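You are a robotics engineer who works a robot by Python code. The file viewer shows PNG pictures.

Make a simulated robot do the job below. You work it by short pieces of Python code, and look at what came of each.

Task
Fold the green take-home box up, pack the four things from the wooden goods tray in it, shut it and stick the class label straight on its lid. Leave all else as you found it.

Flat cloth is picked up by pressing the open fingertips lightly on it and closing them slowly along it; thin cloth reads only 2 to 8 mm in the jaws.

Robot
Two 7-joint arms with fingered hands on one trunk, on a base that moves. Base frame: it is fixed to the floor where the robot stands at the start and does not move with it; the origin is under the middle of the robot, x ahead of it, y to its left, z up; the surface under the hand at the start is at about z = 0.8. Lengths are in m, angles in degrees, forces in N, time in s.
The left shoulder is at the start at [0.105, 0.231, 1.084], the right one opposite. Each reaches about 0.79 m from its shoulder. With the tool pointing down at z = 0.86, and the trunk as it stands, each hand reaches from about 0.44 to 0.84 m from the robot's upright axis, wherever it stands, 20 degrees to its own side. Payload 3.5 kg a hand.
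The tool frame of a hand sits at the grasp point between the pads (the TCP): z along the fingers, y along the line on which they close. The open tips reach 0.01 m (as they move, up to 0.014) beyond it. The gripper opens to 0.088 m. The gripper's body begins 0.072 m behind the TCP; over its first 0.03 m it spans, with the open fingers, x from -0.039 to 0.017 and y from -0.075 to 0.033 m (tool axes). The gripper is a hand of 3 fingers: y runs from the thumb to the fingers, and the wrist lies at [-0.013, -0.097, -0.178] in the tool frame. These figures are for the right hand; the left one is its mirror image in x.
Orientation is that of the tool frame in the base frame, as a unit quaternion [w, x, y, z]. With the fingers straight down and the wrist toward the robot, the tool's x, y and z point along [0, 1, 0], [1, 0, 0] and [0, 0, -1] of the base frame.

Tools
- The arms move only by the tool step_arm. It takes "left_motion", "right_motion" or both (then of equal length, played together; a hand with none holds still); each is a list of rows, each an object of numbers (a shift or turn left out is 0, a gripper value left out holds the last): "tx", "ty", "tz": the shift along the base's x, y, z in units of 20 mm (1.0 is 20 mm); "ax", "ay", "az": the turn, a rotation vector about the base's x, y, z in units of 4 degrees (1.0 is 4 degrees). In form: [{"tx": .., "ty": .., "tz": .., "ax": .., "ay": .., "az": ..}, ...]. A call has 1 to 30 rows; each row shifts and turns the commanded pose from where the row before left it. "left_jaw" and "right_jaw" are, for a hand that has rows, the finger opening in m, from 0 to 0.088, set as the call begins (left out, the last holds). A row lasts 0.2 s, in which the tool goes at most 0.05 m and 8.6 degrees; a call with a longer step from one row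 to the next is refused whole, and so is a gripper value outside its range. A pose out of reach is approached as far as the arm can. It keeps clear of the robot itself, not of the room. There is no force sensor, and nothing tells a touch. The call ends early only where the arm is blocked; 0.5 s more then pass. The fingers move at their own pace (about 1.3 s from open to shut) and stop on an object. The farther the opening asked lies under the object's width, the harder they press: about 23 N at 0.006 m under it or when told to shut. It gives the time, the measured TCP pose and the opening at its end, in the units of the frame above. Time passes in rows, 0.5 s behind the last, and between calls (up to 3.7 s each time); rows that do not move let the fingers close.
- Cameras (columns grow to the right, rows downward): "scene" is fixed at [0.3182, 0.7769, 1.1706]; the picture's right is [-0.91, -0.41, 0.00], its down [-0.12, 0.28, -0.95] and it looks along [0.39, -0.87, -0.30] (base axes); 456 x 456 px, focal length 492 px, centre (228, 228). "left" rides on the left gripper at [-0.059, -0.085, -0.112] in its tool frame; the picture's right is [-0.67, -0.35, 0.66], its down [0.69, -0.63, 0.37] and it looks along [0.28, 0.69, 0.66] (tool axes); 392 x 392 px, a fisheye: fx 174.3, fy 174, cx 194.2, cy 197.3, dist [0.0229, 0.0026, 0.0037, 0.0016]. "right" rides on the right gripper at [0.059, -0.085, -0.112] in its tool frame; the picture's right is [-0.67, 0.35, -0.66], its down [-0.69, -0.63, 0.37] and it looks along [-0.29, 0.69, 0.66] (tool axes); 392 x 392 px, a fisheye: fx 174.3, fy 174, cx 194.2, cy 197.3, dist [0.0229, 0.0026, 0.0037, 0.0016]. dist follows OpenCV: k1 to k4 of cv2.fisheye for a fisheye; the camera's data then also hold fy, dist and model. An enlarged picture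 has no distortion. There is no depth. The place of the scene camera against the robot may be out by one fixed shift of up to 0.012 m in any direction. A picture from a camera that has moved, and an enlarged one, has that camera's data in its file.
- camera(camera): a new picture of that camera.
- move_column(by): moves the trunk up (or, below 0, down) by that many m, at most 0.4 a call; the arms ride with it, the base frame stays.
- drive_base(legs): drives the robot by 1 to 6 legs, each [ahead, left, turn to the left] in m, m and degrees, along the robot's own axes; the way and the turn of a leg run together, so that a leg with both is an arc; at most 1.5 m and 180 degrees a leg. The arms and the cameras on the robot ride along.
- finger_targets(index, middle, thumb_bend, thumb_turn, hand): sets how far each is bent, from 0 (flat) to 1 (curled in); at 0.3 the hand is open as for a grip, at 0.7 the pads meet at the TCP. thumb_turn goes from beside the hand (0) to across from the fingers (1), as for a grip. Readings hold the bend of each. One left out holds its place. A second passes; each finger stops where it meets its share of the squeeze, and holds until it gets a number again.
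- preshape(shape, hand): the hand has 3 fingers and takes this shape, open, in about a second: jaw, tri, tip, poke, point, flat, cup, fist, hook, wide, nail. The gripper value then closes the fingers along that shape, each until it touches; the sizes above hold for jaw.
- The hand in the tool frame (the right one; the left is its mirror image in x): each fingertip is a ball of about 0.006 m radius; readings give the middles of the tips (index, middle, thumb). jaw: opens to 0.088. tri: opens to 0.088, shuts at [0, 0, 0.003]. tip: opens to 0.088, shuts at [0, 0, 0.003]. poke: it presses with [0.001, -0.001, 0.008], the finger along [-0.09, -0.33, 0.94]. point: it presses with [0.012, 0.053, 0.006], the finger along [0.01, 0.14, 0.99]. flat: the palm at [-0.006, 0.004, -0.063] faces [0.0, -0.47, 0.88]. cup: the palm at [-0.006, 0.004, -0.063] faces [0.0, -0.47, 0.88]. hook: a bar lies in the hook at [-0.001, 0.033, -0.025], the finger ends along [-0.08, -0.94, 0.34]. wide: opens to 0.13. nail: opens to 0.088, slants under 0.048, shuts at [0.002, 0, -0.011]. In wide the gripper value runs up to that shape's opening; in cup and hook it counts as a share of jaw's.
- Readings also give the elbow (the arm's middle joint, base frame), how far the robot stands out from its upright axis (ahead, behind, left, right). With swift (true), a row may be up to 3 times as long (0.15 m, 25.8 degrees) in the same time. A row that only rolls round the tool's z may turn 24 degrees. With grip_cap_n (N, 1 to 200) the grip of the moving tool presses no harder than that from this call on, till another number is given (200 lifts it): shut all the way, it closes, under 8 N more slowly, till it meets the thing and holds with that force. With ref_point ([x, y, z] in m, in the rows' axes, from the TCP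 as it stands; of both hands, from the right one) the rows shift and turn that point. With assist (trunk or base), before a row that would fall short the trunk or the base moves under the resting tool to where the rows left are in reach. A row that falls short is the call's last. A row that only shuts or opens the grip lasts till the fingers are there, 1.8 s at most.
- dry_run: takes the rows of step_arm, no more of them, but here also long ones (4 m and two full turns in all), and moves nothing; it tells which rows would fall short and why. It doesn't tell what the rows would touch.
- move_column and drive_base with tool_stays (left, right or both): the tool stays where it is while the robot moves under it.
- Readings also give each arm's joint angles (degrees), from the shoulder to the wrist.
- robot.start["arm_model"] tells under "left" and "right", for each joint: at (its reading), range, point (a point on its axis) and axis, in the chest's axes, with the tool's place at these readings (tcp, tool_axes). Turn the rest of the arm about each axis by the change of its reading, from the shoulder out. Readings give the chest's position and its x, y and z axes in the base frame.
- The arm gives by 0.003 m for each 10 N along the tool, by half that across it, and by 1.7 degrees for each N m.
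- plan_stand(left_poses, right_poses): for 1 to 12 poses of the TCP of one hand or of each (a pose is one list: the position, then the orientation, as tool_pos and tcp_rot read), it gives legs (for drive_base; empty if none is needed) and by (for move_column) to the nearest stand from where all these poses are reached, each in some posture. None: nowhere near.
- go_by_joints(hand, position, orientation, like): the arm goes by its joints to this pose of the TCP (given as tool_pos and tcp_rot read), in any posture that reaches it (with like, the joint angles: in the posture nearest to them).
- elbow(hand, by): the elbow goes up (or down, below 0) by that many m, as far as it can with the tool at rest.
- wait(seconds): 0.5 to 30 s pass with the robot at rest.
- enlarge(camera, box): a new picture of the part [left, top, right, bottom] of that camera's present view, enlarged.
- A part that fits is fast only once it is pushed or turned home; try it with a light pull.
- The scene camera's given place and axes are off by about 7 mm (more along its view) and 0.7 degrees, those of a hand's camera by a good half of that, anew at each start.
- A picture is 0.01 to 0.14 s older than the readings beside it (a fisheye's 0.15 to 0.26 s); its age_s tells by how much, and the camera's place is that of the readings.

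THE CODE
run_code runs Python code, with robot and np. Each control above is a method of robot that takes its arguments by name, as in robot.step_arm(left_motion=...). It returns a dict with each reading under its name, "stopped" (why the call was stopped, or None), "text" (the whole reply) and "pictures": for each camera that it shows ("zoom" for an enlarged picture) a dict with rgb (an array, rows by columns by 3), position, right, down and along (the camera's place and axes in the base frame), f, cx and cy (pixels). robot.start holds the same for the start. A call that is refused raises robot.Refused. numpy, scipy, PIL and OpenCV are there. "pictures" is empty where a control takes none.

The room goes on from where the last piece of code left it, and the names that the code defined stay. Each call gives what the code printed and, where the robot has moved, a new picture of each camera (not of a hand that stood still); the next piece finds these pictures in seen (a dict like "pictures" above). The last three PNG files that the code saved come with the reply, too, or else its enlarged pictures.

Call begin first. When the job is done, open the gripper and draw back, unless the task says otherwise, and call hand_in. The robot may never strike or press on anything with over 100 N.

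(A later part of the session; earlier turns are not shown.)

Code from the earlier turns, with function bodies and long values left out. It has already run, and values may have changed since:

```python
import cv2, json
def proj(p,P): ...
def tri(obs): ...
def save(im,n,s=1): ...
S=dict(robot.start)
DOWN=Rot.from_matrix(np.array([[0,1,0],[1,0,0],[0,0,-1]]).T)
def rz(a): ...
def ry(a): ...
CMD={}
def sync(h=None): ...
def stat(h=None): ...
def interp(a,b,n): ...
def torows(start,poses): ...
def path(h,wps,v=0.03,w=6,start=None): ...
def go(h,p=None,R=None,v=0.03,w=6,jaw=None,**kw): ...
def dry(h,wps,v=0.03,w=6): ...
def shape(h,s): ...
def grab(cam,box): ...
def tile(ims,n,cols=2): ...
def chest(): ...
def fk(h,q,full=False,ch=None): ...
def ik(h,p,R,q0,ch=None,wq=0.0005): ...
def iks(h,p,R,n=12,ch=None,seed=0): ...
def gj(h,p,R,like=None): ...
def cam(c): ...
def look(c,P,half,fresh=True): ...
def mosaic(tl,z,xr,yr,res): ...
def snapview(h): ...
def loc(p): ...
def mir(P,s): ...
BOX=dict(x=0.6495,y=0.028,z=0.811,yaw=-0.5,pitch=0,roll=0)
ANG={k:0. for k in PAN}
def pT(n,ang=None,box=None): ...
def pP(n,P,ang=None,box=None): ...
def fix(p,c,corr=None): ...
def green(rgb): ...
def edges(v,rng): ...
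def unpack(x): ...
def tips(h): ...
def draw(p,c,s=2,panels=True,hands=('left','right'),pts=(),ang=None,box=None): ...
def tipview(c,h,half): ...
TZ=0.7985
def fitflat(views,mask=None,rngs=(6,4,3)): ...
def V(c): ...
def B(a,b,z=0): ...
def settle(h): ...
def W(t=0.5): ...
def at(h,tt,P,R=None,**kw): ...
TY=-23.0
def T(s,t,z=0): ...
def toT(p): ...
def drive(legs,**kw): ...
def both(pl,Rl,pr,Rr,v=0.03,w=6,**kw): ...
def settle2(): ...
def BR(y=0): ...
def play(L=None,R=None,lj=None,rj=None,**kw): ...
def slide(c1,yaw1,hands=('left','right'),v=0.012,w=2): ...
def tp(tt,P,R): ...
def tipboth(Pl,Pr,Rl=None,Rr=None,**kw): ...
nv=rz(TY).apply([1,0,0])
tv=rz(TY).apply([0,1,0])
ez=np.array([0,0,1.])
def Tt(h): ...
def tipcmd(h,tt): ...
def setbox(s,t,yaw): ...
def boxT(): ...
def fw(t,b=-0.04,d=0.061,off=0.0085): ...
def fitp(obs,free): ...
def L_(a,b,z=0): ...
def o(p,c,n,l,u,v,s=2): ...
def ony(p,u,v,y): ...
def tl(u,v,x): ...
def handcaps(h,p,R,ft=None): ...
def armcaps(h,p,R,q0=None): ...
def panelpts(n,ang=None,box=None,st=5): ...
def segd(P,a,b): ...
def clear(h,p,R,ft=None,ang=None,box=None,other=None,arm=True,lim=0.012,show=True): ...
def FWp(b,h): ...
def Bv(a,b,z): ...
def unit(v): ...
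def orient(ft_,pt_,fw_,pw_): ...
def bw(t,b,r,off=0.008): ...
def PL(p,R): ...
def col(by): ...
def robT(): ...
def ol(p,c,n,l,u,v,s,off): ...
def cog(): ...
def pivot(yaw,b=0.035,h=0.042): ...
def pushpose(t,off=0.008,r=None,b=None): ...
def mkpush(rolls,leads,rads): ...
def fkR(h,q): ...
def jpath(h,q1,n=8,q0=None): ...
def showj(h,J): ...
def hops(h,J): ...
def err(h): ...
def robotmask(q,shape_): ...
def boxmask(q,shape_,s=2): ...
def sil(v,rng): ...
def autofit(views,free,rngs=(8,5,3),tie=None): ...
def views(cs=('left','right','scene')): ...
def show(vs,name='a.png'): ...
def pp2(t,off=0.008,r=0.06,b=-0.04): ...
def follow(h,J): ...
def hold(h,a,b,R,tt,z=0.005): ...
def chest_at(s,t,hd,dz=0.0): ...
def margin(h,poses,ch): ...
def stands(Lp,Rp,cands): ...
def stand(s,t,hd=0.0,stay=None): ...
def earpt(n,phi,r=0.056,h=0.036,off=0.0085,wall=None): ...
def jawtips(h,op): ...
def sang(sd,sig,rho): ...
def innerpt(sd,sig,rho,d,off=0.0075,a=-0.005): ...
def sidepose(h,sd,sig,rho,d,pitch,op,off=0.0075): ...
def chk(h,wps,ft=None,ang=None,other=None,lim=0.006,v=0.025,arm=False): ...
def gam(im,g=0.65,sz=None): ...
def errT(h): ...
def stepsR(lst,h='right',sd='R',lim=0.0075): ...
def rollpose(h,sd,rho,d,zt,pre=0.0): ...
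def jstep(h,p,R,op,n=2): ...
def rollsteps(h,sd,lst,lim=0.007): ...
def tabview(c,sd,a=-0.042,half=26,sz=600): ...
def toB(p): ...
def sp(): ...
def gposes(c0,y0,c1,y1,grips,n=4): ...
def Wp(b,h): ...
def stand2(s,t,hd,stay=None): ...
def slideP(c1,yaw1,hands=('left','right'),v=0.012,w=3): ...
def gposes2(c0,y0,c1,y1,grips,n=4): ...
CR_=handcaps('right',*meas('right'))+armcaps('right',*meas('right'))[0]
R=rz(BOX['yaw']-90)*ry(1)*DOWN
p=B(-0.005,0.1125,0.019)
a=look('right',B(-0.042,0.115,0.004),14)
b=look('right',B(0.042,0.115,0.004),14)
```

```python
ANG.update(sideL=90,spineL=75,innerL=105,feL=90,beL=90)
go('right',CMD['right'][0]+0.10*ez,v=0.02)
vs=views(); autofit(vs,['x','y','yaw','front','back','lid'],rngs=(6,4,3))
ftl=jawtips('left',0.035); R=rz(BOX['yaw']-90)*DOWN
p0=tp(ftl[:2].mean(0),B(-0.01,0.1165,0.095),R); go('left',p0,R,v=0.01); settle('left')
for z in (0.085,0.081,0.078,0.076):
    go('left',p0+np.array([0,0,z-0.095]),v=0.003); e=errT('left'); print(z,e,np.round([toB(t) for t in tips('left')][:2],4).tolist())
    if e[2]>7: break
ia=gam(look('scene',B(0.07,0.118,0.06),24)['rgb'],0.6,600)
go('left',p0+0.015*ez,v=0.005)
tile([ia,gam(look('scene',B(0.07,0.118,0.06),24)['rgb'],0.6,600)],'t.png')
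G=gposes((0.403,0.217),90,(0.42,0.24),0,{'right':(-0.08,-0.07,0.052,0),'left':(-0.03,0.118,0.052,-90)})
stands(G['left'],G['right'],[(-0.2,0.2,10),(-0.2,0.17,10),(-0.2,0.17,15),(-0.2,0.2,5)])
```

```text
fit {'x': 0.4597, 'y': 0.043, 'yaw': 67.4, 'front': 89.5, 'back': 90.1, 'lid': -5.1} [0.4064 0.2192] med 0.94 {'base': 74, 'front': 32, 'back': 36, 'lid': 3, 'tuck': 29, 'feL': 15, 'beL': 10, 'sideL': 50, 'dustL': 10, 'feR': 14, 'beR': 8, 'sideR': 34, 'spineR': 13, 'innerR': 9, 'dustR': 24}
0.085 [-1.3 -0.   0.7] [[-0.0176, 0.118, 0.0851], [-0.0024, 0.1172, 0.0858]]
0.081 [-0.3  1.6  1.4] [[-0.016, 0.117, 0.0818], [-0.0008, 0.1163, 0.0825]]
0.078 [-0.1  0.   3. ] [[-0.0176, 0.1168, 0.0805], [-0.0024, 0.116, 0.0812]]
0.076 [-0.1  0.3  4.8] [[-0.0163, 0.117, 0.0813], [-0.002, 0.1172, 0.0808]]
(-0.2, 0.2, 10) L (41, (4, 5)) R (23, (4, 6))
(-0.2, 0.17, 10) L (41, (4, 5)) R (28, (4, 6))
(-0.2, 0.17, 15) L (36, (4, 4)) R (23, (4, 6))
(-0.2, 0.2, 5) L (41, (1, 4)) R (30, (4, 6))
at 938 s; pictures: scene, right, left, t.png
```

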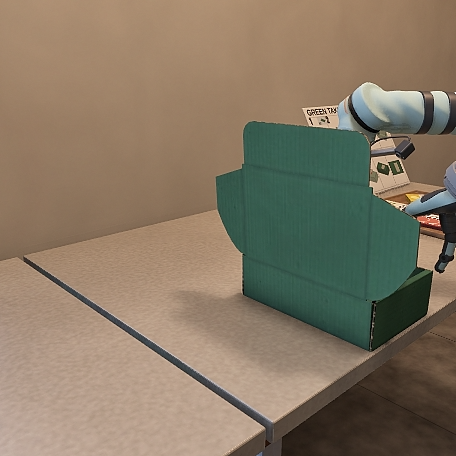

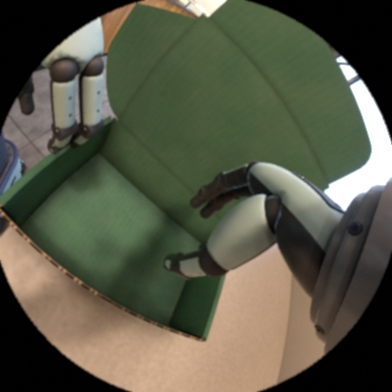

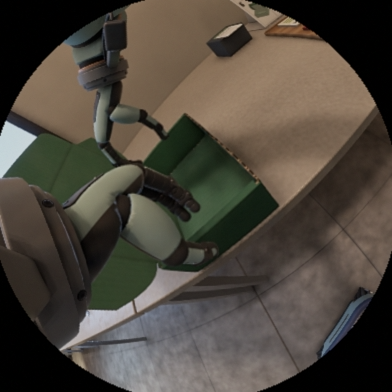

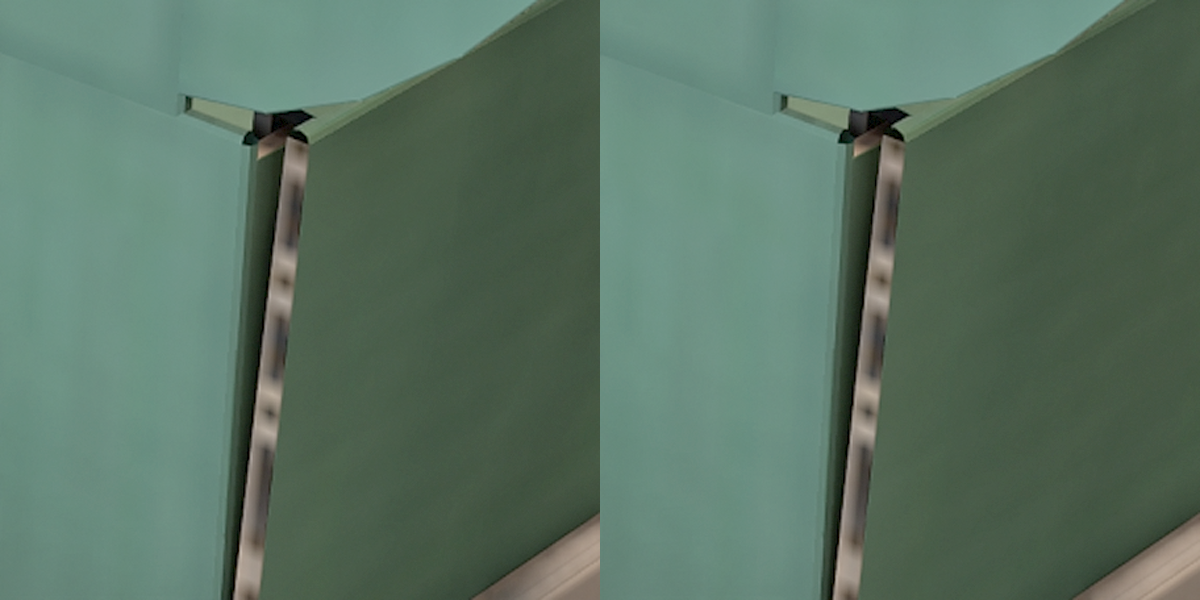

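```python
pl=B(-0.035,0.1184,0.052); pr=FWp(-0.07,0.05)
both(pl+0.065*ez,BR(-90),B(-0.04,-0.03,0.125),BR(0),lj=0.04,rj=0.03)
stand2(-0.2,0.17,10,'both')
go('right',pr+0.07*ez)
both(pl+0.05*ez,None,pr+0.05*ez,None); settle2()
both(pl,None,pr,None,v=0.012); print(errT('left'),errT('right'))
play(L=[CMD['left']]*5,R=[CMD['right']]*5,lj=0.004,rj=0); stat()
P=slideP(T(0.42,0.2),TY,w=10)
r=robot.dry_run(left_motion=torows(CMD['left'],P['left']),right_motion=torows(CMD['right'],P['right'])); print(r['text'][:200])
if 'every row is in reach' in r['text']:
    slide(T(0.43,0.215),TY+45,w=2.5); print(errT('left'),errT('right'))
    slide(T(0.42,0.2),TY,w=2.5); print(errT('left'),errT('right'))
```

```text
None [-0.1156, 0.2301, -13.3]
robot T (array([-0.196,  0.167]), 9.7)
[0.8 1.2 0.8] [-1.  -1.2  1.8]
left pos [0.338  0.0569 0.8514] err mm [1.  0.6 0.9] rot err [ 0.2 -0.  -0. ] open 0.0072 jaw q [98.3, 28.4, -79.8, 107.6, 80.2, -102.5, 125.8]
right pos [ 0.4924 -0.0574  0.8515] err mm [-1.6 -0.6  1.5] rot err [-0.  -0.1 -0. ] open 0.0002 jaw q [88.6, 44.1, -67.4, 52.9, 139.1, -78.7, -38.8]
every row is in reach
left fingertips at the last pose, as now bent (base frame): [[0.473, 0.14, 0.849], [0.486, 0.133, 0.848], [0.484, 0.153, 0.849]]
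right fingertips at the last pose, as now bent (b
[2.  0.8 0.5] [-0.5 -1.6 -1.4]
[ 0.  -0.6  0.6] [-0.7 -1.7 -0.5]
at 959 s; pictures: scene, right, left
```

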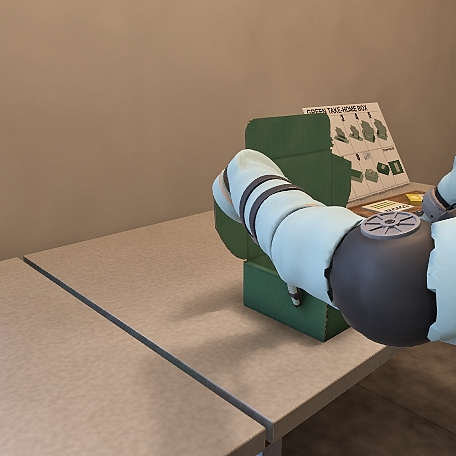

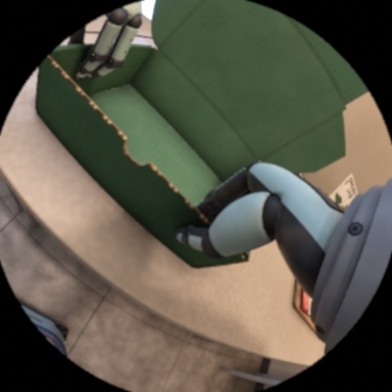

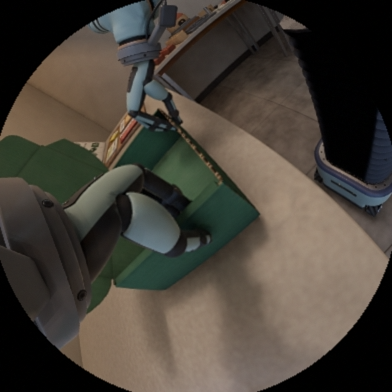

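```python
stand2(-0.2,0.10,0,'both')
slide(T(0.42,0.06),TY,v=0.012); print(errT('left'),errT('right'))
play(L=[CMD['left']]*4,R=[CMD['right']]*4,lj=0.04,rj=0.035)
both(CMD['left'][0]+0.07*ez,None,CMD['right'][0]+0.07*ez,None,v=0.015)
vs=views(); autofit(vs,['x','y','yaw','front','back','lid'],rngs=(6,4,3)); show(vs)
```

```text
None [-0.1477, 0.1675, -23.1]
robot T (array([-0.201,  0.096]), -0.1)
[-1.7 -0.2  0. ] [-0.7  0.8  0.5]
fit {'x': 0.4115, 'y': -0.1088, 'yaw': -22.8, 'front': 93.2, 'back': 88.0, 'lid': -2.7} [0.4213 0.0607] med 0.87 {'base': 96, 'front': 59, 'back': 16, 'lid': 3, 'tuck': 23, 'feL': 14, 'beL': 24, 'sideL': 58, 'spineL': 6, 'innerL': 5, 'dustL': 24, 'feR': 8, 'sideR': 14, 'spineR': 6, 'innerR': 9, 'dustR': 15}
at 970 s; pictures: scene, right, left, a.png
```

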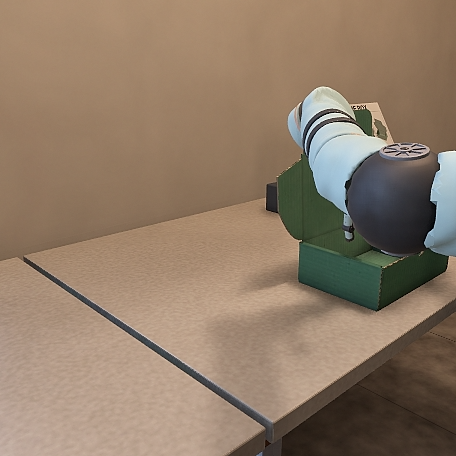

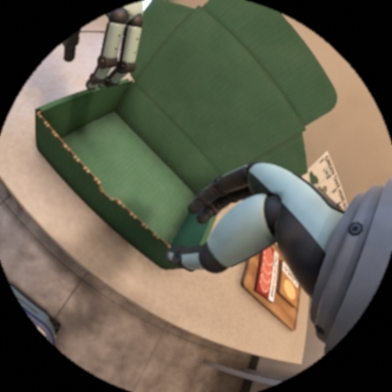

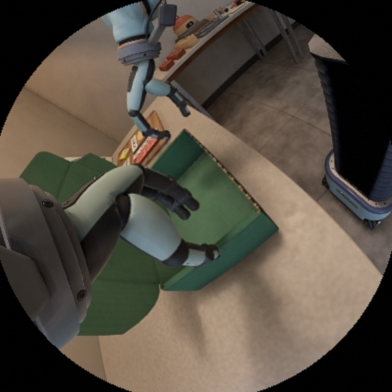

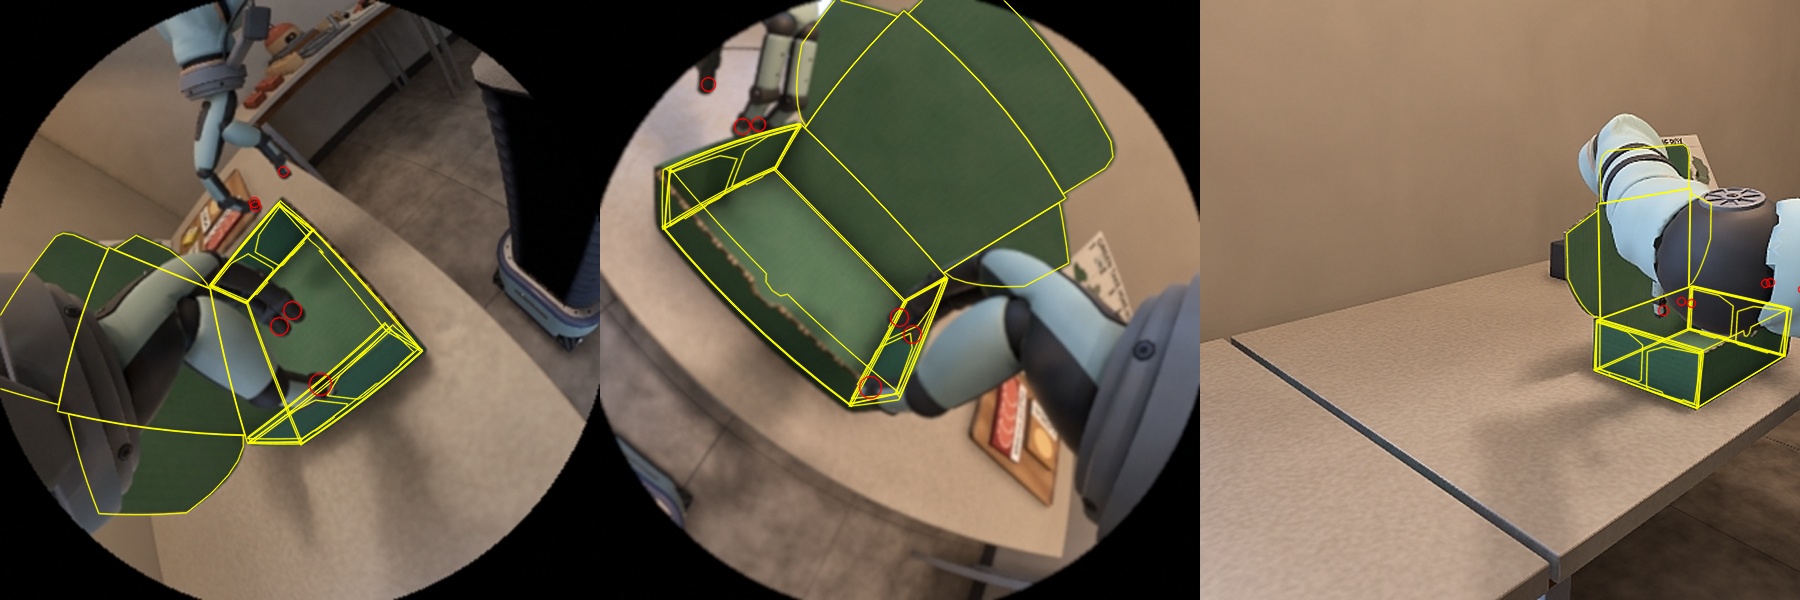

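```python
ANG['front']=89
both(T(0.30,0.24,0.18),rz(TY-45)*DOWN,T(0.31,-0.10,0.18),rz(TY+10)*DOWN)
stand2(-0.18,-0.17,0); stat()
TV=[]
for (s_,t_,z_,yw,pt) in [(0.46,-0.36,0.14,0,20),(0.52,-0.50,0.14,0,25)]:
    go('right',T(s_,t_,z_),rz(TY+yw)*ry(pt)*DOWN); settle('right')
    z=look('right',T(0.52,-0.40,0.01),85); TV.append(z)
tile([gam(z['rgb'],0.8,784) for z in TV],'t.png')
```

```text
None [-0.2303, -0.0862, -23.0]
robot T (array([-0.178, -0.169]), 0.0)
left pos [ 0.2844 -0.1501  0.9775] err mm [0. 0. 0.] rot err [0. 0. 0.] open 0.0396 jaw q [93.4, 77.7, -62.3, 120.3, 108.1, -69.6, 42.8]
right pos [ 0.1627 -0.4697  0.9788] err mm [0. 0. 0.] rot err [0. 0. 0.] open 0.0346 jaw q [110.1, 84.7, -82.9, 125.7, 96.4, -75.5, 84.0]
STOPPED: None ['right hand out of reach, approached as far as the arm can: row 6 (row 6: the arm is stretched; short by 0.004 m and 0.0 degrees)']
left pos [ 0.2836 -0.1494  0.979 ] err mm [-0.8  0.7  1.5] rot err [0. 0. 0.] open 0.0396 jaw q [93.3, 77.7, -62.3, 120.5, 108.0, -69.5, 42.9]
right pos [ 0.2848 -0.6602  0.9391] err mm [1.5 3.2 0.6] rot err [ 0.3 -0.6  0.1] open 0.0346 jaw q [104.4, 38.1, -75.9, 10.5, 125.0, -100.1, 25.7]
Traceback (most recent call last):
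  File "code150", line 6, in <module>
    go('right',T(s_,t_,z_),rz(TY+yw)*ry(pt)*DOWN); settle('right')
    ~~^^^^^^^^^^^^^^^^^^^^^^^^^^^^^^^^^^^^^^^^^^^
  File "code5", line 62, in go
    return play(L=P,lj=jaw,**kw) if h=='left' else play(R=P,rj=jaw,**kw)
                                                   ~~~~^^^^^^^^^^^^^^^^^
  File "code31", line 18, in play
    raise Stop(r['stopped'])
Stop: None
at 979 s; pictures: scene, right, left, 1241_zoom.png
```

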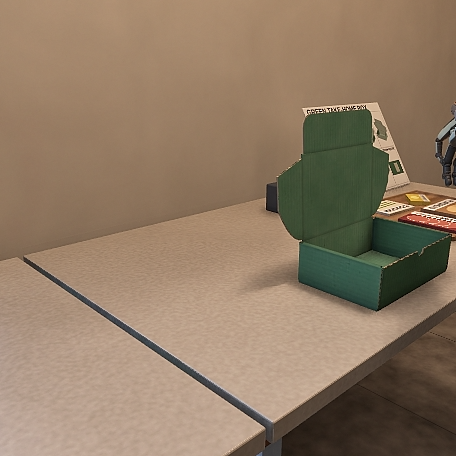

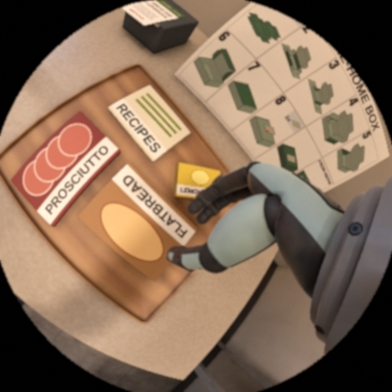

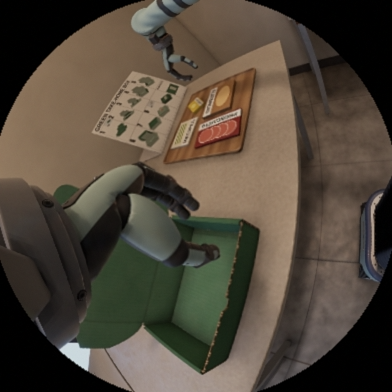

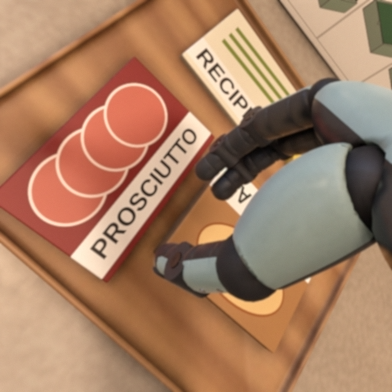

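```python
zr=grab('right',[0,60,270,330]); zr1=grab('right',[0,100,140,240]); zr2=grab('right',[90,70,230,210]); zr3=grab('right',[70,150,210,290])
zl=grab('left',[155,60,265,170]); zs=grab('scene',[366,170,456,260])
save(gam(zl['rgb'],0.7,1000),'a.png'); save(gam(zs['rgb'],0.8,1000),'b.png'); tile([gam(z['rgb'],0.85,700) for z in (zr1,zr2,zr3,zr)],'c.png')
```

```text
at 979 s; pictures: a.png, b.png, c.png
```

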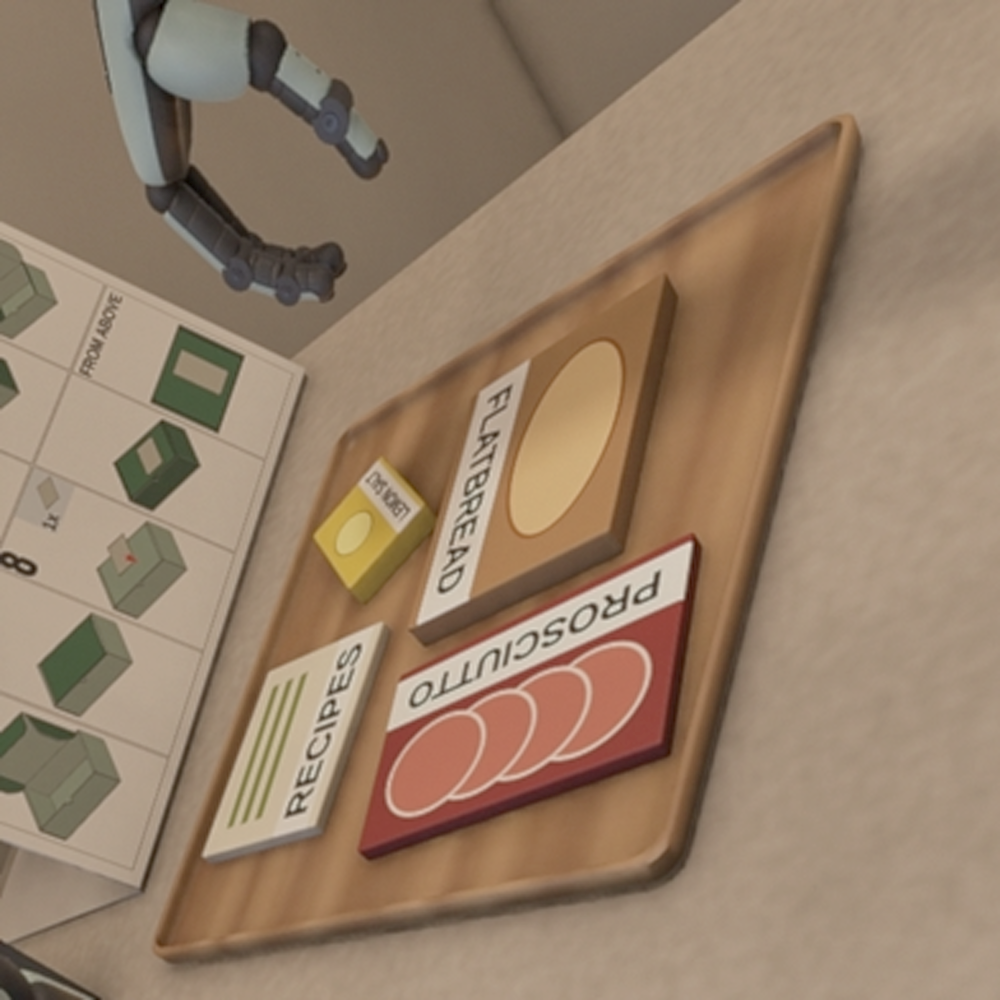

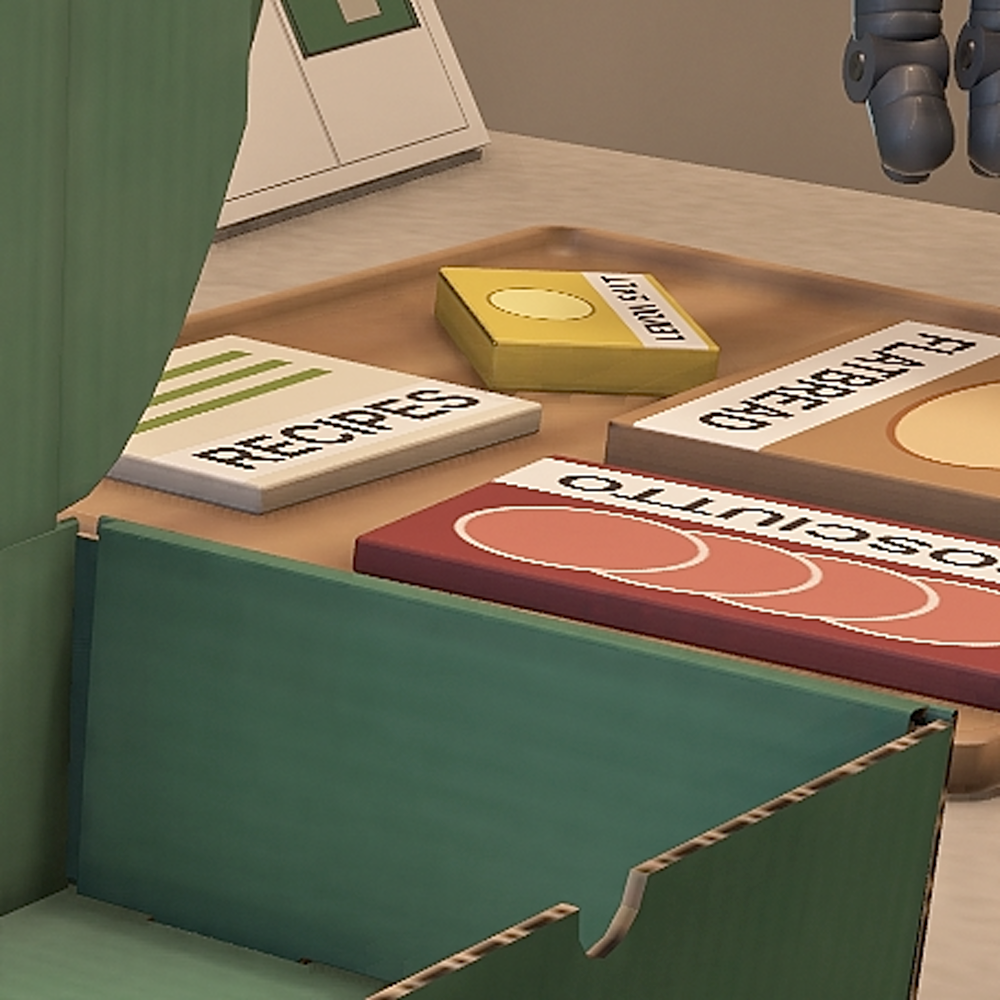

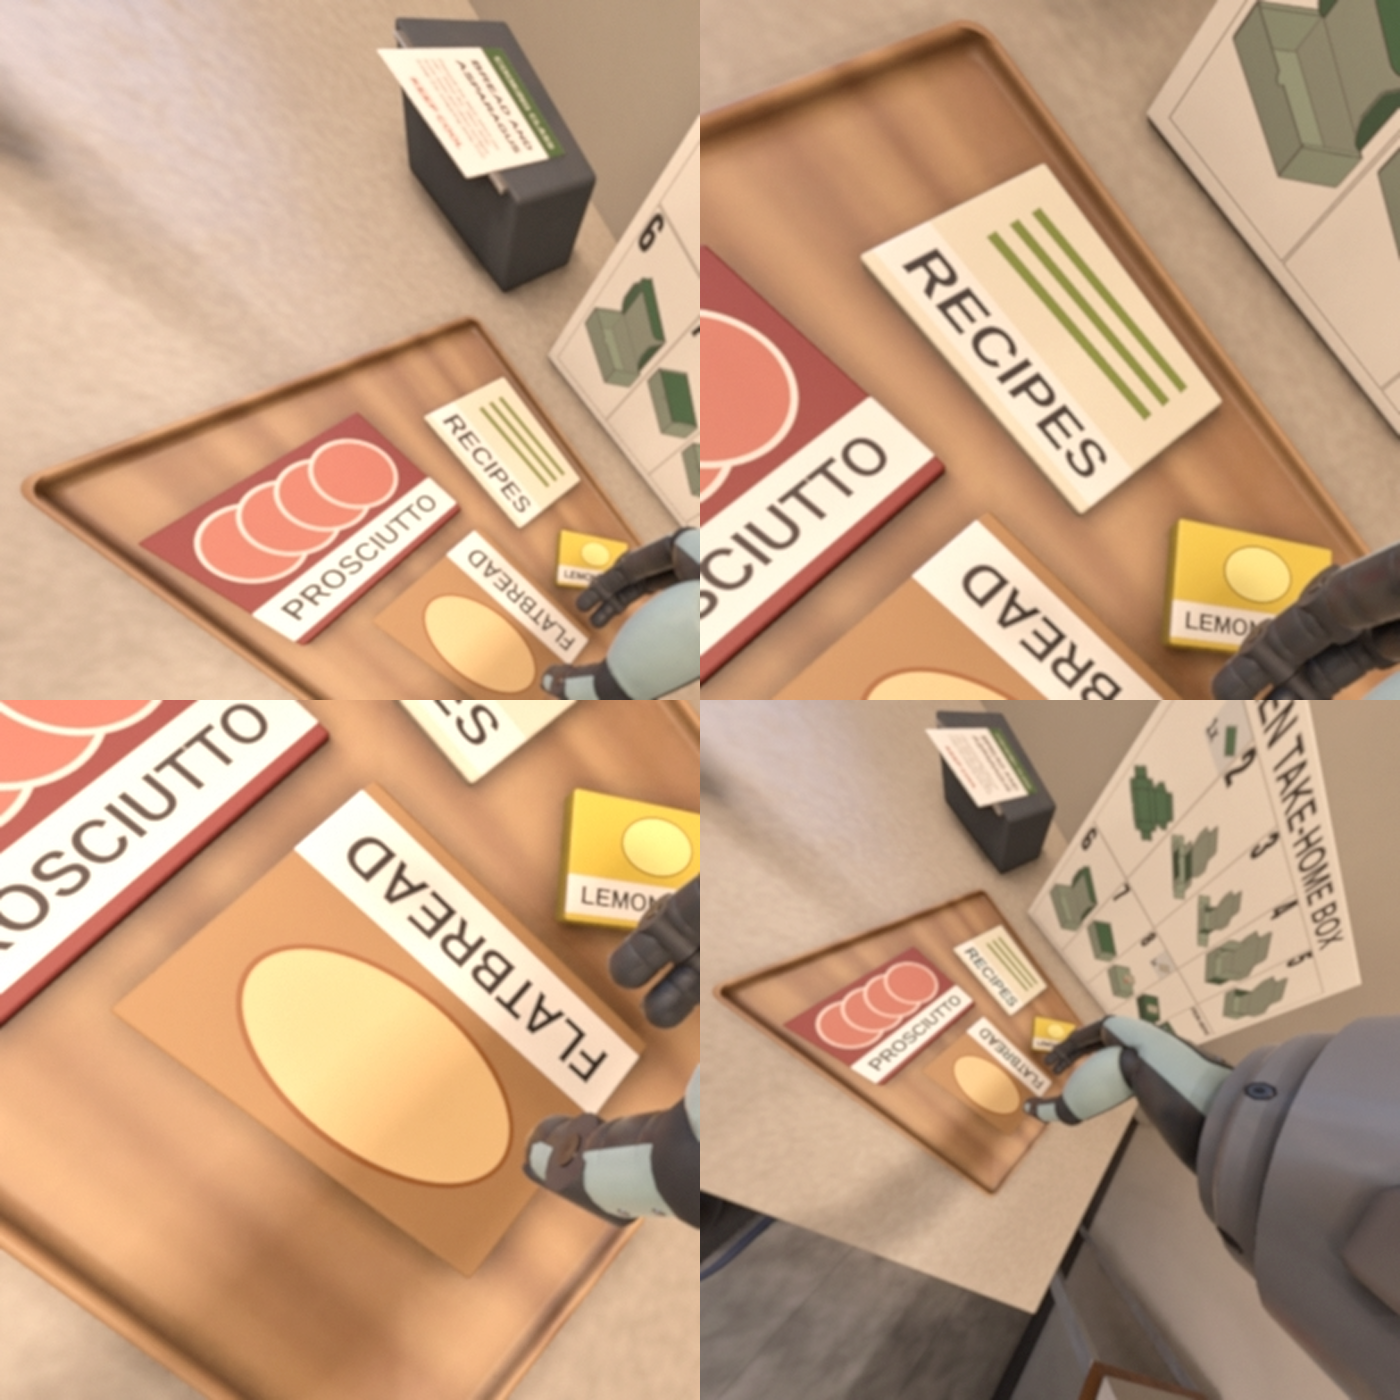

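```python
def O(z,c,u,v,sz): k=z['rgb'].shape[1]/sz; return (fix(z,c),(u+0.5)*k-0.5,(v+0.5)*k-0.5)
Lq=lambda u,v:O(zl,'left',u,v,1000); Sq=lambda u,v:O(zs,'scene',u,v,1000)
R1=lambda u,v:O(zr1,'right',u,v,700); R2=lambda u,v:O(zr2,'right',u,v,700); R3=lambda u,v:O(zr3,'right',u,v,700)
GO={'pro':[[Lq(360,848),R1(358,413),Sq(355,539)],[Lq(668,745),R1(139,543)],[Lq(695,537),R1(297,641)],[Lq(400,680),R1(458,500),Sq(550,456)]],
'rec':[[Lq(204,856),R2(345,164)],[Lq(322,826),R2(162,255),Sq(262,489)],[Lq(385,622),R2(386,510),Sq(541,405)],[Lq(268,670),R2(522,400),Sq(232,335)]],
'fla':[[Lq(412,629),R3(363,90),Sq(608,421)],[Lq(612,535),R3(113,308)],[Lq(666,276),R3(467,576)],[Lq(480,385),R3(640,357),Sq(908,321)]],
'sal':[[Lq(351,585),R2(479,519),Sq(492,346)],[Lq(424,507),R2(470,640),Sq(718,350)],[Lq(382,458),Sq(650,274)],[Lq(313,539),R2(632,550),Sq(440,268)]]}
GC={}
for n,cs in GO.items():
    X=[tri(o) for o in cs]; C=np.array([toT(x) for x,_ in X]); GC[n]=C
    print(n,np.round(C,4).tolist(),[round(max(e)*1000,1) for _,e in X],'sides',np.round([np.linalg.norm(C[i]-C[i-1]) for i in range(4)],4))
for nm,top,bot,n,i in [('sal',346,392,'sal',0),('rec',489,513,'rec',1),('rec',405,432,'rec',2),('fla',421,462,'fla',0),('pro',539,573,'pro',0)]:
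    P=T(*GC[n][i]); q=fix(zs,'scene'); k=1000/zs['rgb'].shape[1]; px=(proj(q,P-0.01*ez)-proj(q,P))[1]*k
    print(nm,'height mm',round((bot-top)/px*10,1))
for o in ([Lq(160,948),R1(472,318),],[Lq(672,868),R1(25,485)],[Lq(852,118),O(zr,'right',292,492,700)],[Lq(342,435),Sq(555,228)]):
    X,e=tri(o); print('tray',np.round(toT(X),4),np.round(e,4))
```

```text
pro [[0.5585, -0.2883, 0.0115], [0.4074, -0.2912, 0.0094], [0.4105, -0.3866, 0.012], [0.5613, -0.3816, 0.0134]] [3.7, 0.6, 0.7, 2.9] sides [0.0933 0.1512 0.0955 0.1509]
rec [[0.684, -0.3212, 0.0103], [0.5962, -0.3137, 0.0094], [0.5888, -0.4334, 0.0102], [0.6765, -0.4397, 0.0115]] [0.7, 3.8, 2.7, 2.2] sides [0.1188 0.0881 0.1199 0.088 ]
fla [[0.5561, -0.4076, 0.0168], [0.4486, -0.4083, 0.014], [0.4474, -0.5563, 0.0161], [0.552, -0.5588, 0.0185]] [5.7, 0.2, 0.6, 3.6] sides [0.1513 0.1076 0.1481 0.1047]
sal [[0.6161, -0.4634, 0.016], [0.5734, -0.4949, 0.0166], [0.625, -0.5627, 0.0157], [0.6657, -0.5266, 0.0162]] [3.7, 2.8, 2.2, 2.2] sides [0.0804 0.0531 0.0852 0.0544]
sal height mm 12.0
rec height mm 5.8
rec height mm 6.9
fla height mm 10.2
pro height mm 8.0
tray [ 0.6983 -0.2673  0.011 ] [0.0013 0.0013]
tray [ 0.3999 -0.2403  0.0053] [0.0008 0.0008]
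tray [ 0.3744 -0.5924  0.0088] [0.0017 0.0017]
tray [ 0.6833 -0.6267  0.0086] [0.0017 0.0017]
at 979 s; pictures: none, as the robot has not moved
```

```python
go('right',T(0.46,-0.45,0.12),rz(TY)*DOWN)
stand2(-0.17,-0.25,0,'both')
shape('right','wide'); W(0.5); sync()
WT={}
for op in (0.13,0.118,0.106,0.094,0.084):
    play(R=[CMD['right']]*4,rj=op); WT[op]=np.array(S['right_fingertips']); print(op,S['right_opening'],np.round(WT[op]*1000,1).tolist())
play(R=[CMD['right']]*4,rj=0.122); stat()
tile([gam(look('left',CMD['right'][0]+0.02*ez,40)['rgb'],0.7,700),gam(look('right',T(0.5,-0.48,0.01),70)['rgb'],0.85,700)],'t.png')
```

```text
None [-0.2553, -0.1656, -22.8]
robot T (array([-0.17 , -0.252]), 0.2)
right wide [0.14, 0.17, 0.0, 1.0] [[0.0058, 0.0699, -0.0121], [-0.0095, 0.0697, -0.0101], [0.0003, -0.0702, -0.0107]] 0.1277
0.13 0.1298 [[5.4, 70.3, -13.1], [-9.1, 70.5, -11.5], [-0.3, -71.1, -13.5]]
0.118 0.1182 [[4.2, 64.1, -8.6], [-9.0, 64.7, -7.1], [0.6, -64.8, -7.9]]
0.106 0.1054 [[5.1, 58.7, -4.2], [-9.7, 58.3, -2.4], [0.0, -58.8, -4.6]]
0.094 0.0916 [[5.5, 49.8, 2.0], [-9.3, 52.5, 2.2], [0.2, -53.6, -0.4]]
0.084 0.0838 [[4.8, 46.0, 3.8], [-8.7, 47.7, 2.9], [-0.1, -50.2, 1.8]]
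left pos [ 0.2833 -0.1505  0.979 ] err mm [0. 0. 0.] rot err [0. 0. 0.] open 0.0396 jaw q [86.3, 92.1, -57.9, 120.8, 118.3, -65.3, 25.2]
right pos [ 0.2437 -0.5922  0.9168] err mm [ 1.7 -0.5 -1.1] rot err [0. 0. 0.] open 0.1226 wide q [102.8, 67.7, -84.7, 100.1, 87.1, -72.9, 84.7]
at 994 s; pictures: scene, right, t.png
```

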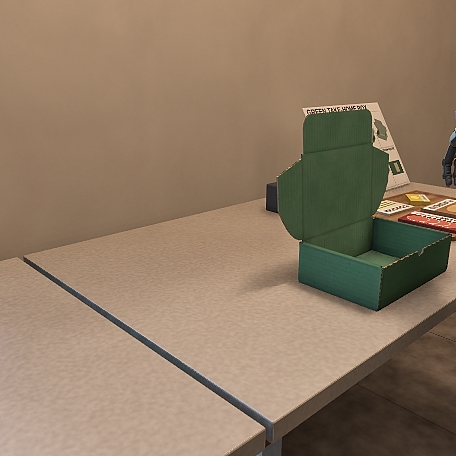

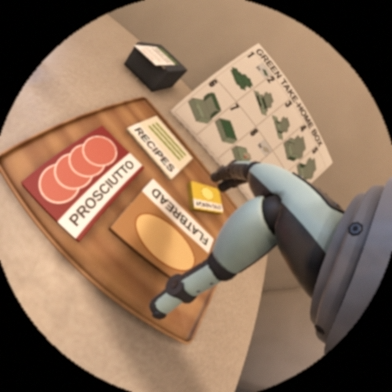

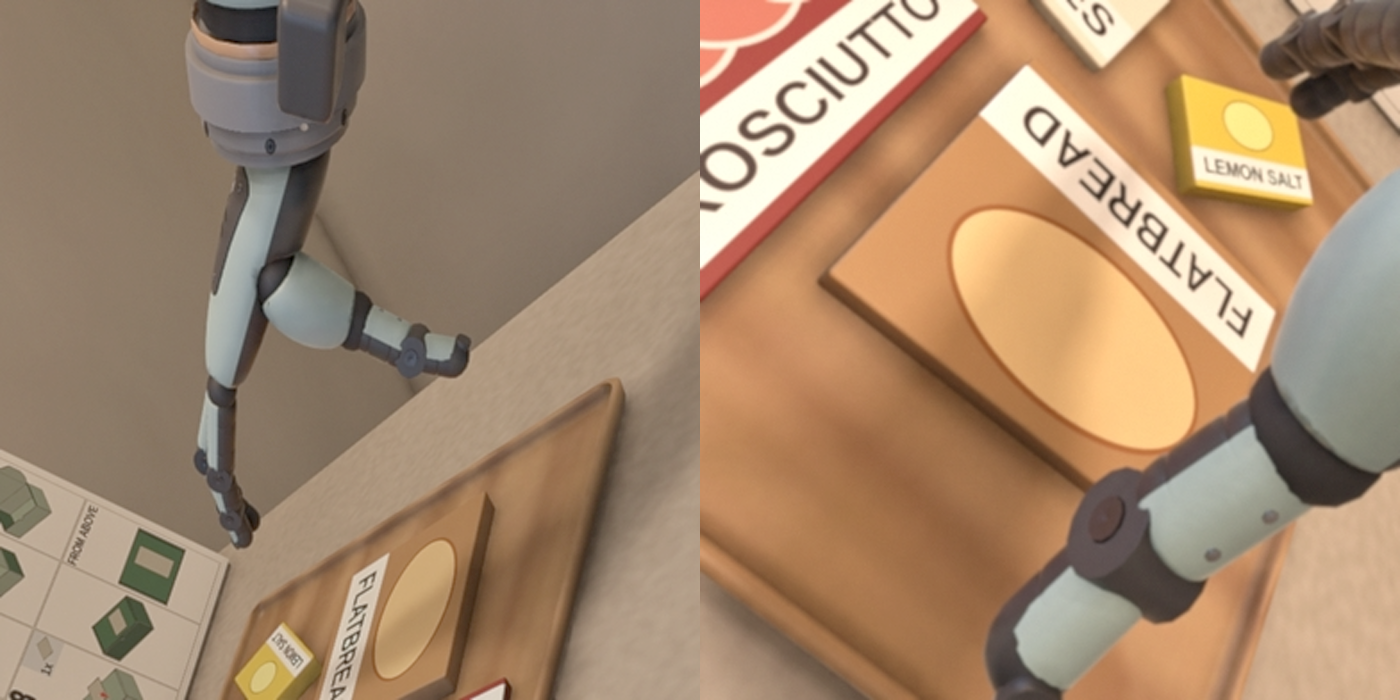

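```python
def orthoT(p,c,z,sr,tr,res=0.0004,g=0.02):
    q=fix(p,c); ss=np.arange(sr[1],sr[0],-res); ts=np.arange(tr[1],tr[0],-res); TT,SS=np.meshgrid(ts,ss)
    P=SS[...,None]*nv+TT[...,None]*tv+(TZ+z)*ez
    uv=np.nan_to_num(proj(q,P),nan=-10).astype(np.float32); im=cv2.remap(np.ascontiguousarray(p['rgb']),uv[...,0],uv[...,1],cv2.INTER_CUBIC)
    for s_ in np.arange(np.ceil(sr[0]/g)*g,sr[1],g):
        r=int(round((sr[1]-s_)/res)); cv2.putText(im,'%.2f'%s_,(2,r+4),0,0.4,(0,0,255),1)
        for t_ in np.arange(np.ceil(tr[0]/g)*g,tr[1],g): cv2.circle(im,(int(round((tr[1]-t_)/res)),r),1,(0,0,255),-1)
    for t_ in np.arange(np.ceil(tr[0]/g)*g,tr[1],g): cv2.putText(im,'%.2f'%t_,(int(round((tr[1]-t_)/res))-18,12),0,0.4,(0,0,255),1)
    return im
zr4=look('right',T(0.52,-0.46,0.01),80)
tile([orthoT(zr4,'right',0.0145,(0.42,0.70),(-0.60,-0.34)),orthoT(zr3,'right',0.0145,(0.42,0.70),(-0.60,-0.34))],'t.png')
```

```text
at 994 s; pictures: t.png
```

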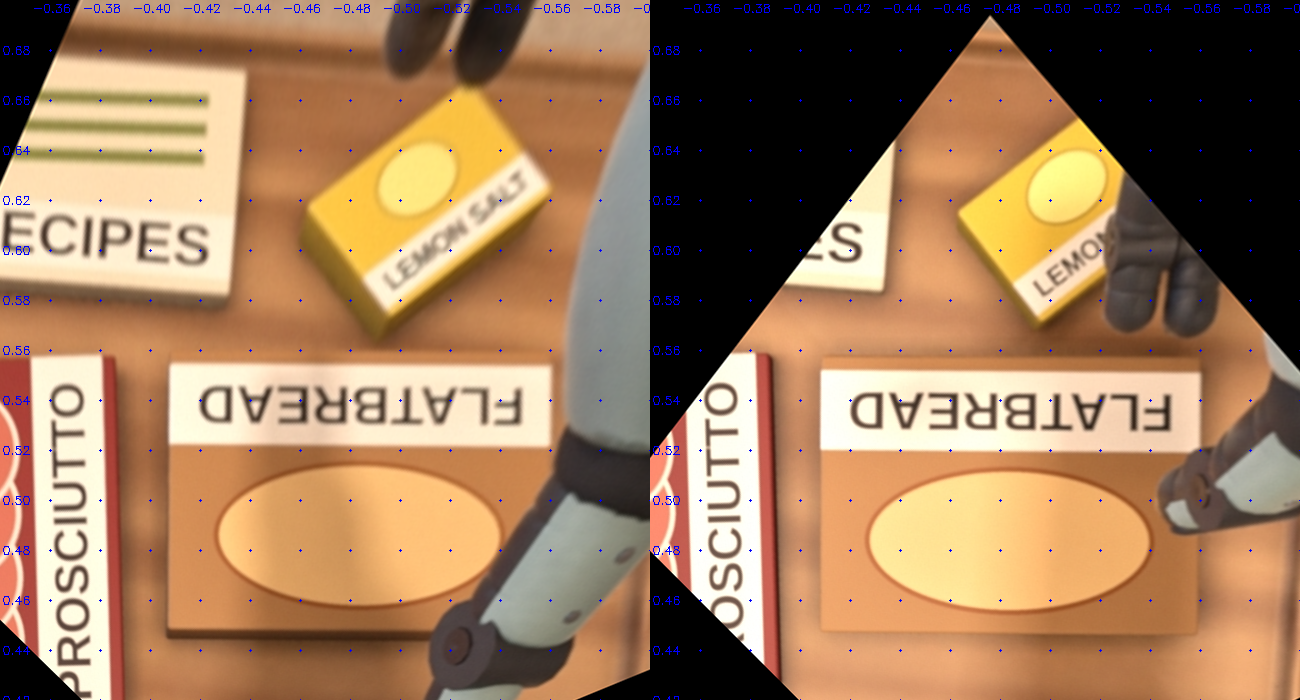

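```python
def tipsT(h): return np.round([toT(t) for t in tips(h)],4).tolist()
R=rz(TY-0.3)*DOWN
go('right',T(0.5,-0.479,0.04),R,jaw=0.117,v=0.015); 
go('right',T(0.5,-0.479,0.018),v=0.008); settle('right'); print(S['right_opening'],errT('right'),tipsT('right'))
ims=[gam(look('left',T(0.5,-0.479,0.015),32)['rgb'],0.7,700),gam(look('right',T(0.5,-0.479,0.015),110)['rgb'],0.85,700)]
tile(ims,'t.png')
```

```text
0.1173 [ 0.5  0.3 -0.3] [[0.5647, -0.4742, 0.0247], [0.5643, -0.4883, 0.0241], [0.4354, -0.478, 0.0252]]
at 997 s; pictures: scene, right, t.png
```

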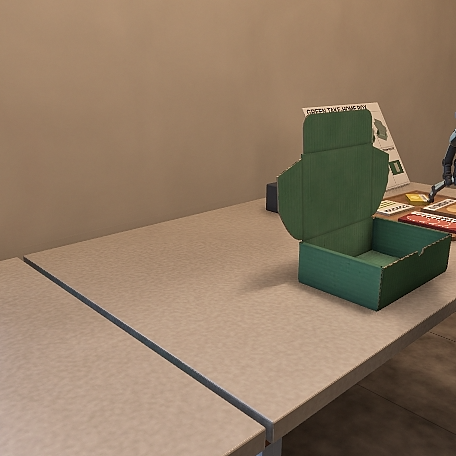

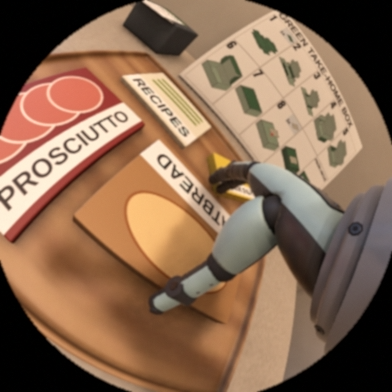

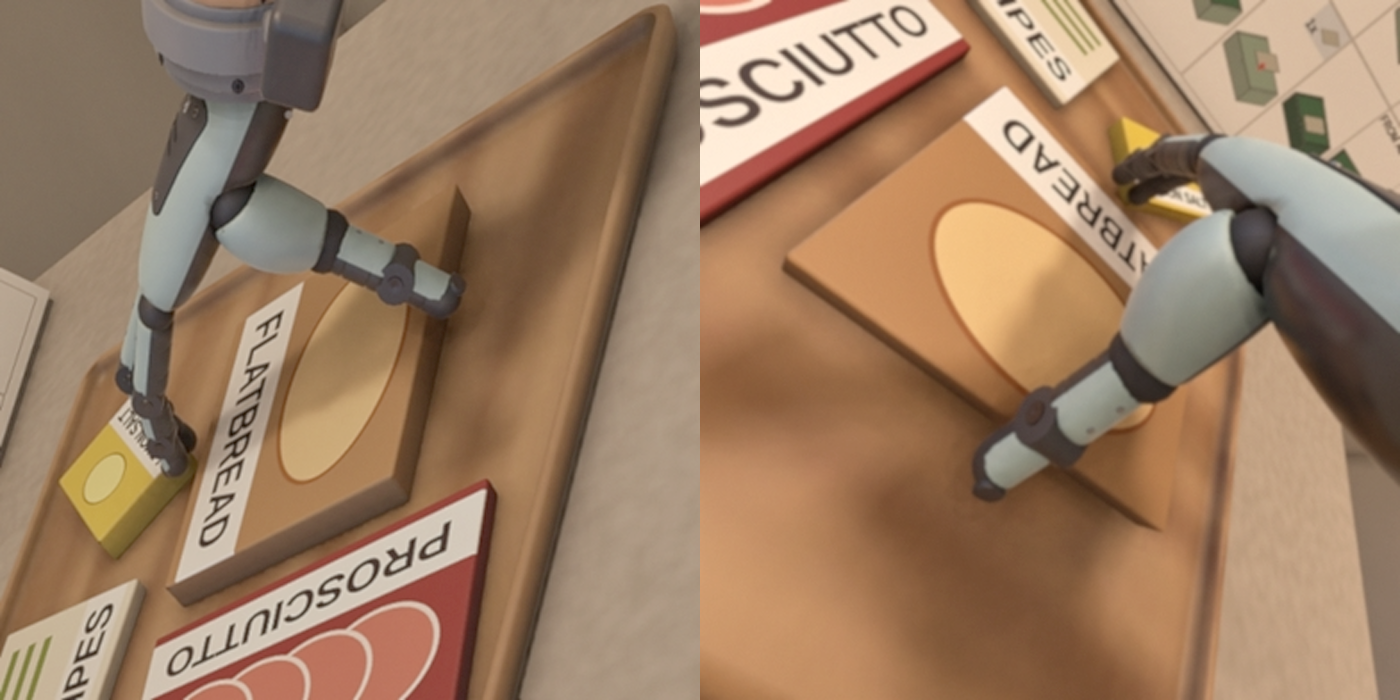

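```python
def touch(h,p,z0,z1,dz=0.002,thr=1.8):
    # lower the TCP from z0 to z1 (table frame) till the arm gives
    p=np.array(p,float); e0=errT(h)[2]
    for z in np.arange(z0,z1-1e-6,-dz):
        p[2]=TZ+z; go(h,p,v=0.004); e=errT(h); print('%.4f'%z,e,[t[2] for t in tipsT(h)])
        if e[2]>thr: return z+e[2]/1000
    return None
zt=touch('right',CMD['right'][0],0.010,-0.004); print(zt)
```

```text
0.0100 [ 0.1  0.5 -0.5] [0.0165, 0.0159, 0.017]
0.0080 [-0.7  0.1 -1.4] [0.0149, 0.013, 0.0141]
0.0060 [-0.7  0.2  0.3] [0.0131, 0.0128, 0.0137]
0.0040 [-1.6  1.2  2. ] [0.0139, 0.0114, 0.0132]
0.006
at 999 s; pictures: scene, right
```

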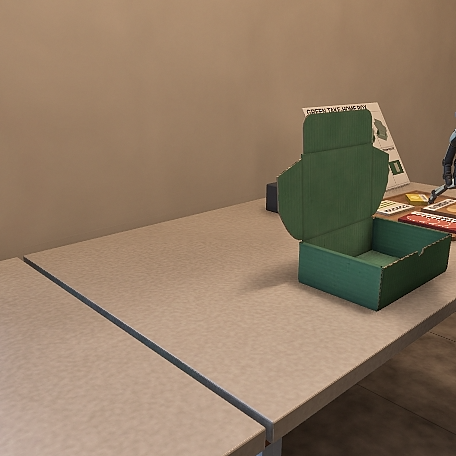

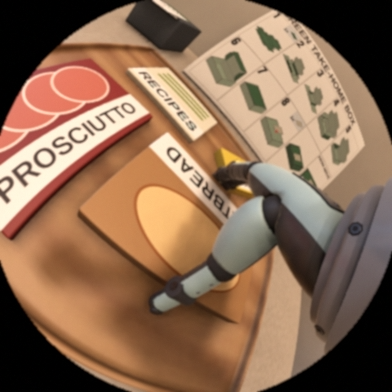

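```python
go('right',T(0.5,-0.479,0.009),v=0.004)
play(R=[CMD['right']]*6,rj=0.09,grip_cap_n=12); print(S['right_opening'],errT('right'),tipsT('right'))
ia=gam(look('left',T(0.5,-0.479,0.015),26)['rgb'],0.7,700)
go('right',T(0.5,-0.479,0.026),v=0.003); print(S['right_opening'],errT('right'),tipsT('right'))
tile([ia,gam(look('left',T(0.5,-0.479,0.015),26)['rgb'],0.7,700)],'t.png')
```

```text
0.108 [-1.5  1.5  0.3] [[0.5573, -0.4731, 0.0141], [0.5569, -0.4864, 0.0118], [0.4375, -0.4767, 0.0136]]
0.1073 [ 1.2  1.7 -0.9] [[0.5601, -0.4729, 0.0292], [0.5594, -0.4876, 0.0259], [0.4425, -0.4754, 0.0288]]
at 1003 s; pictures: scene, right, t.png
```

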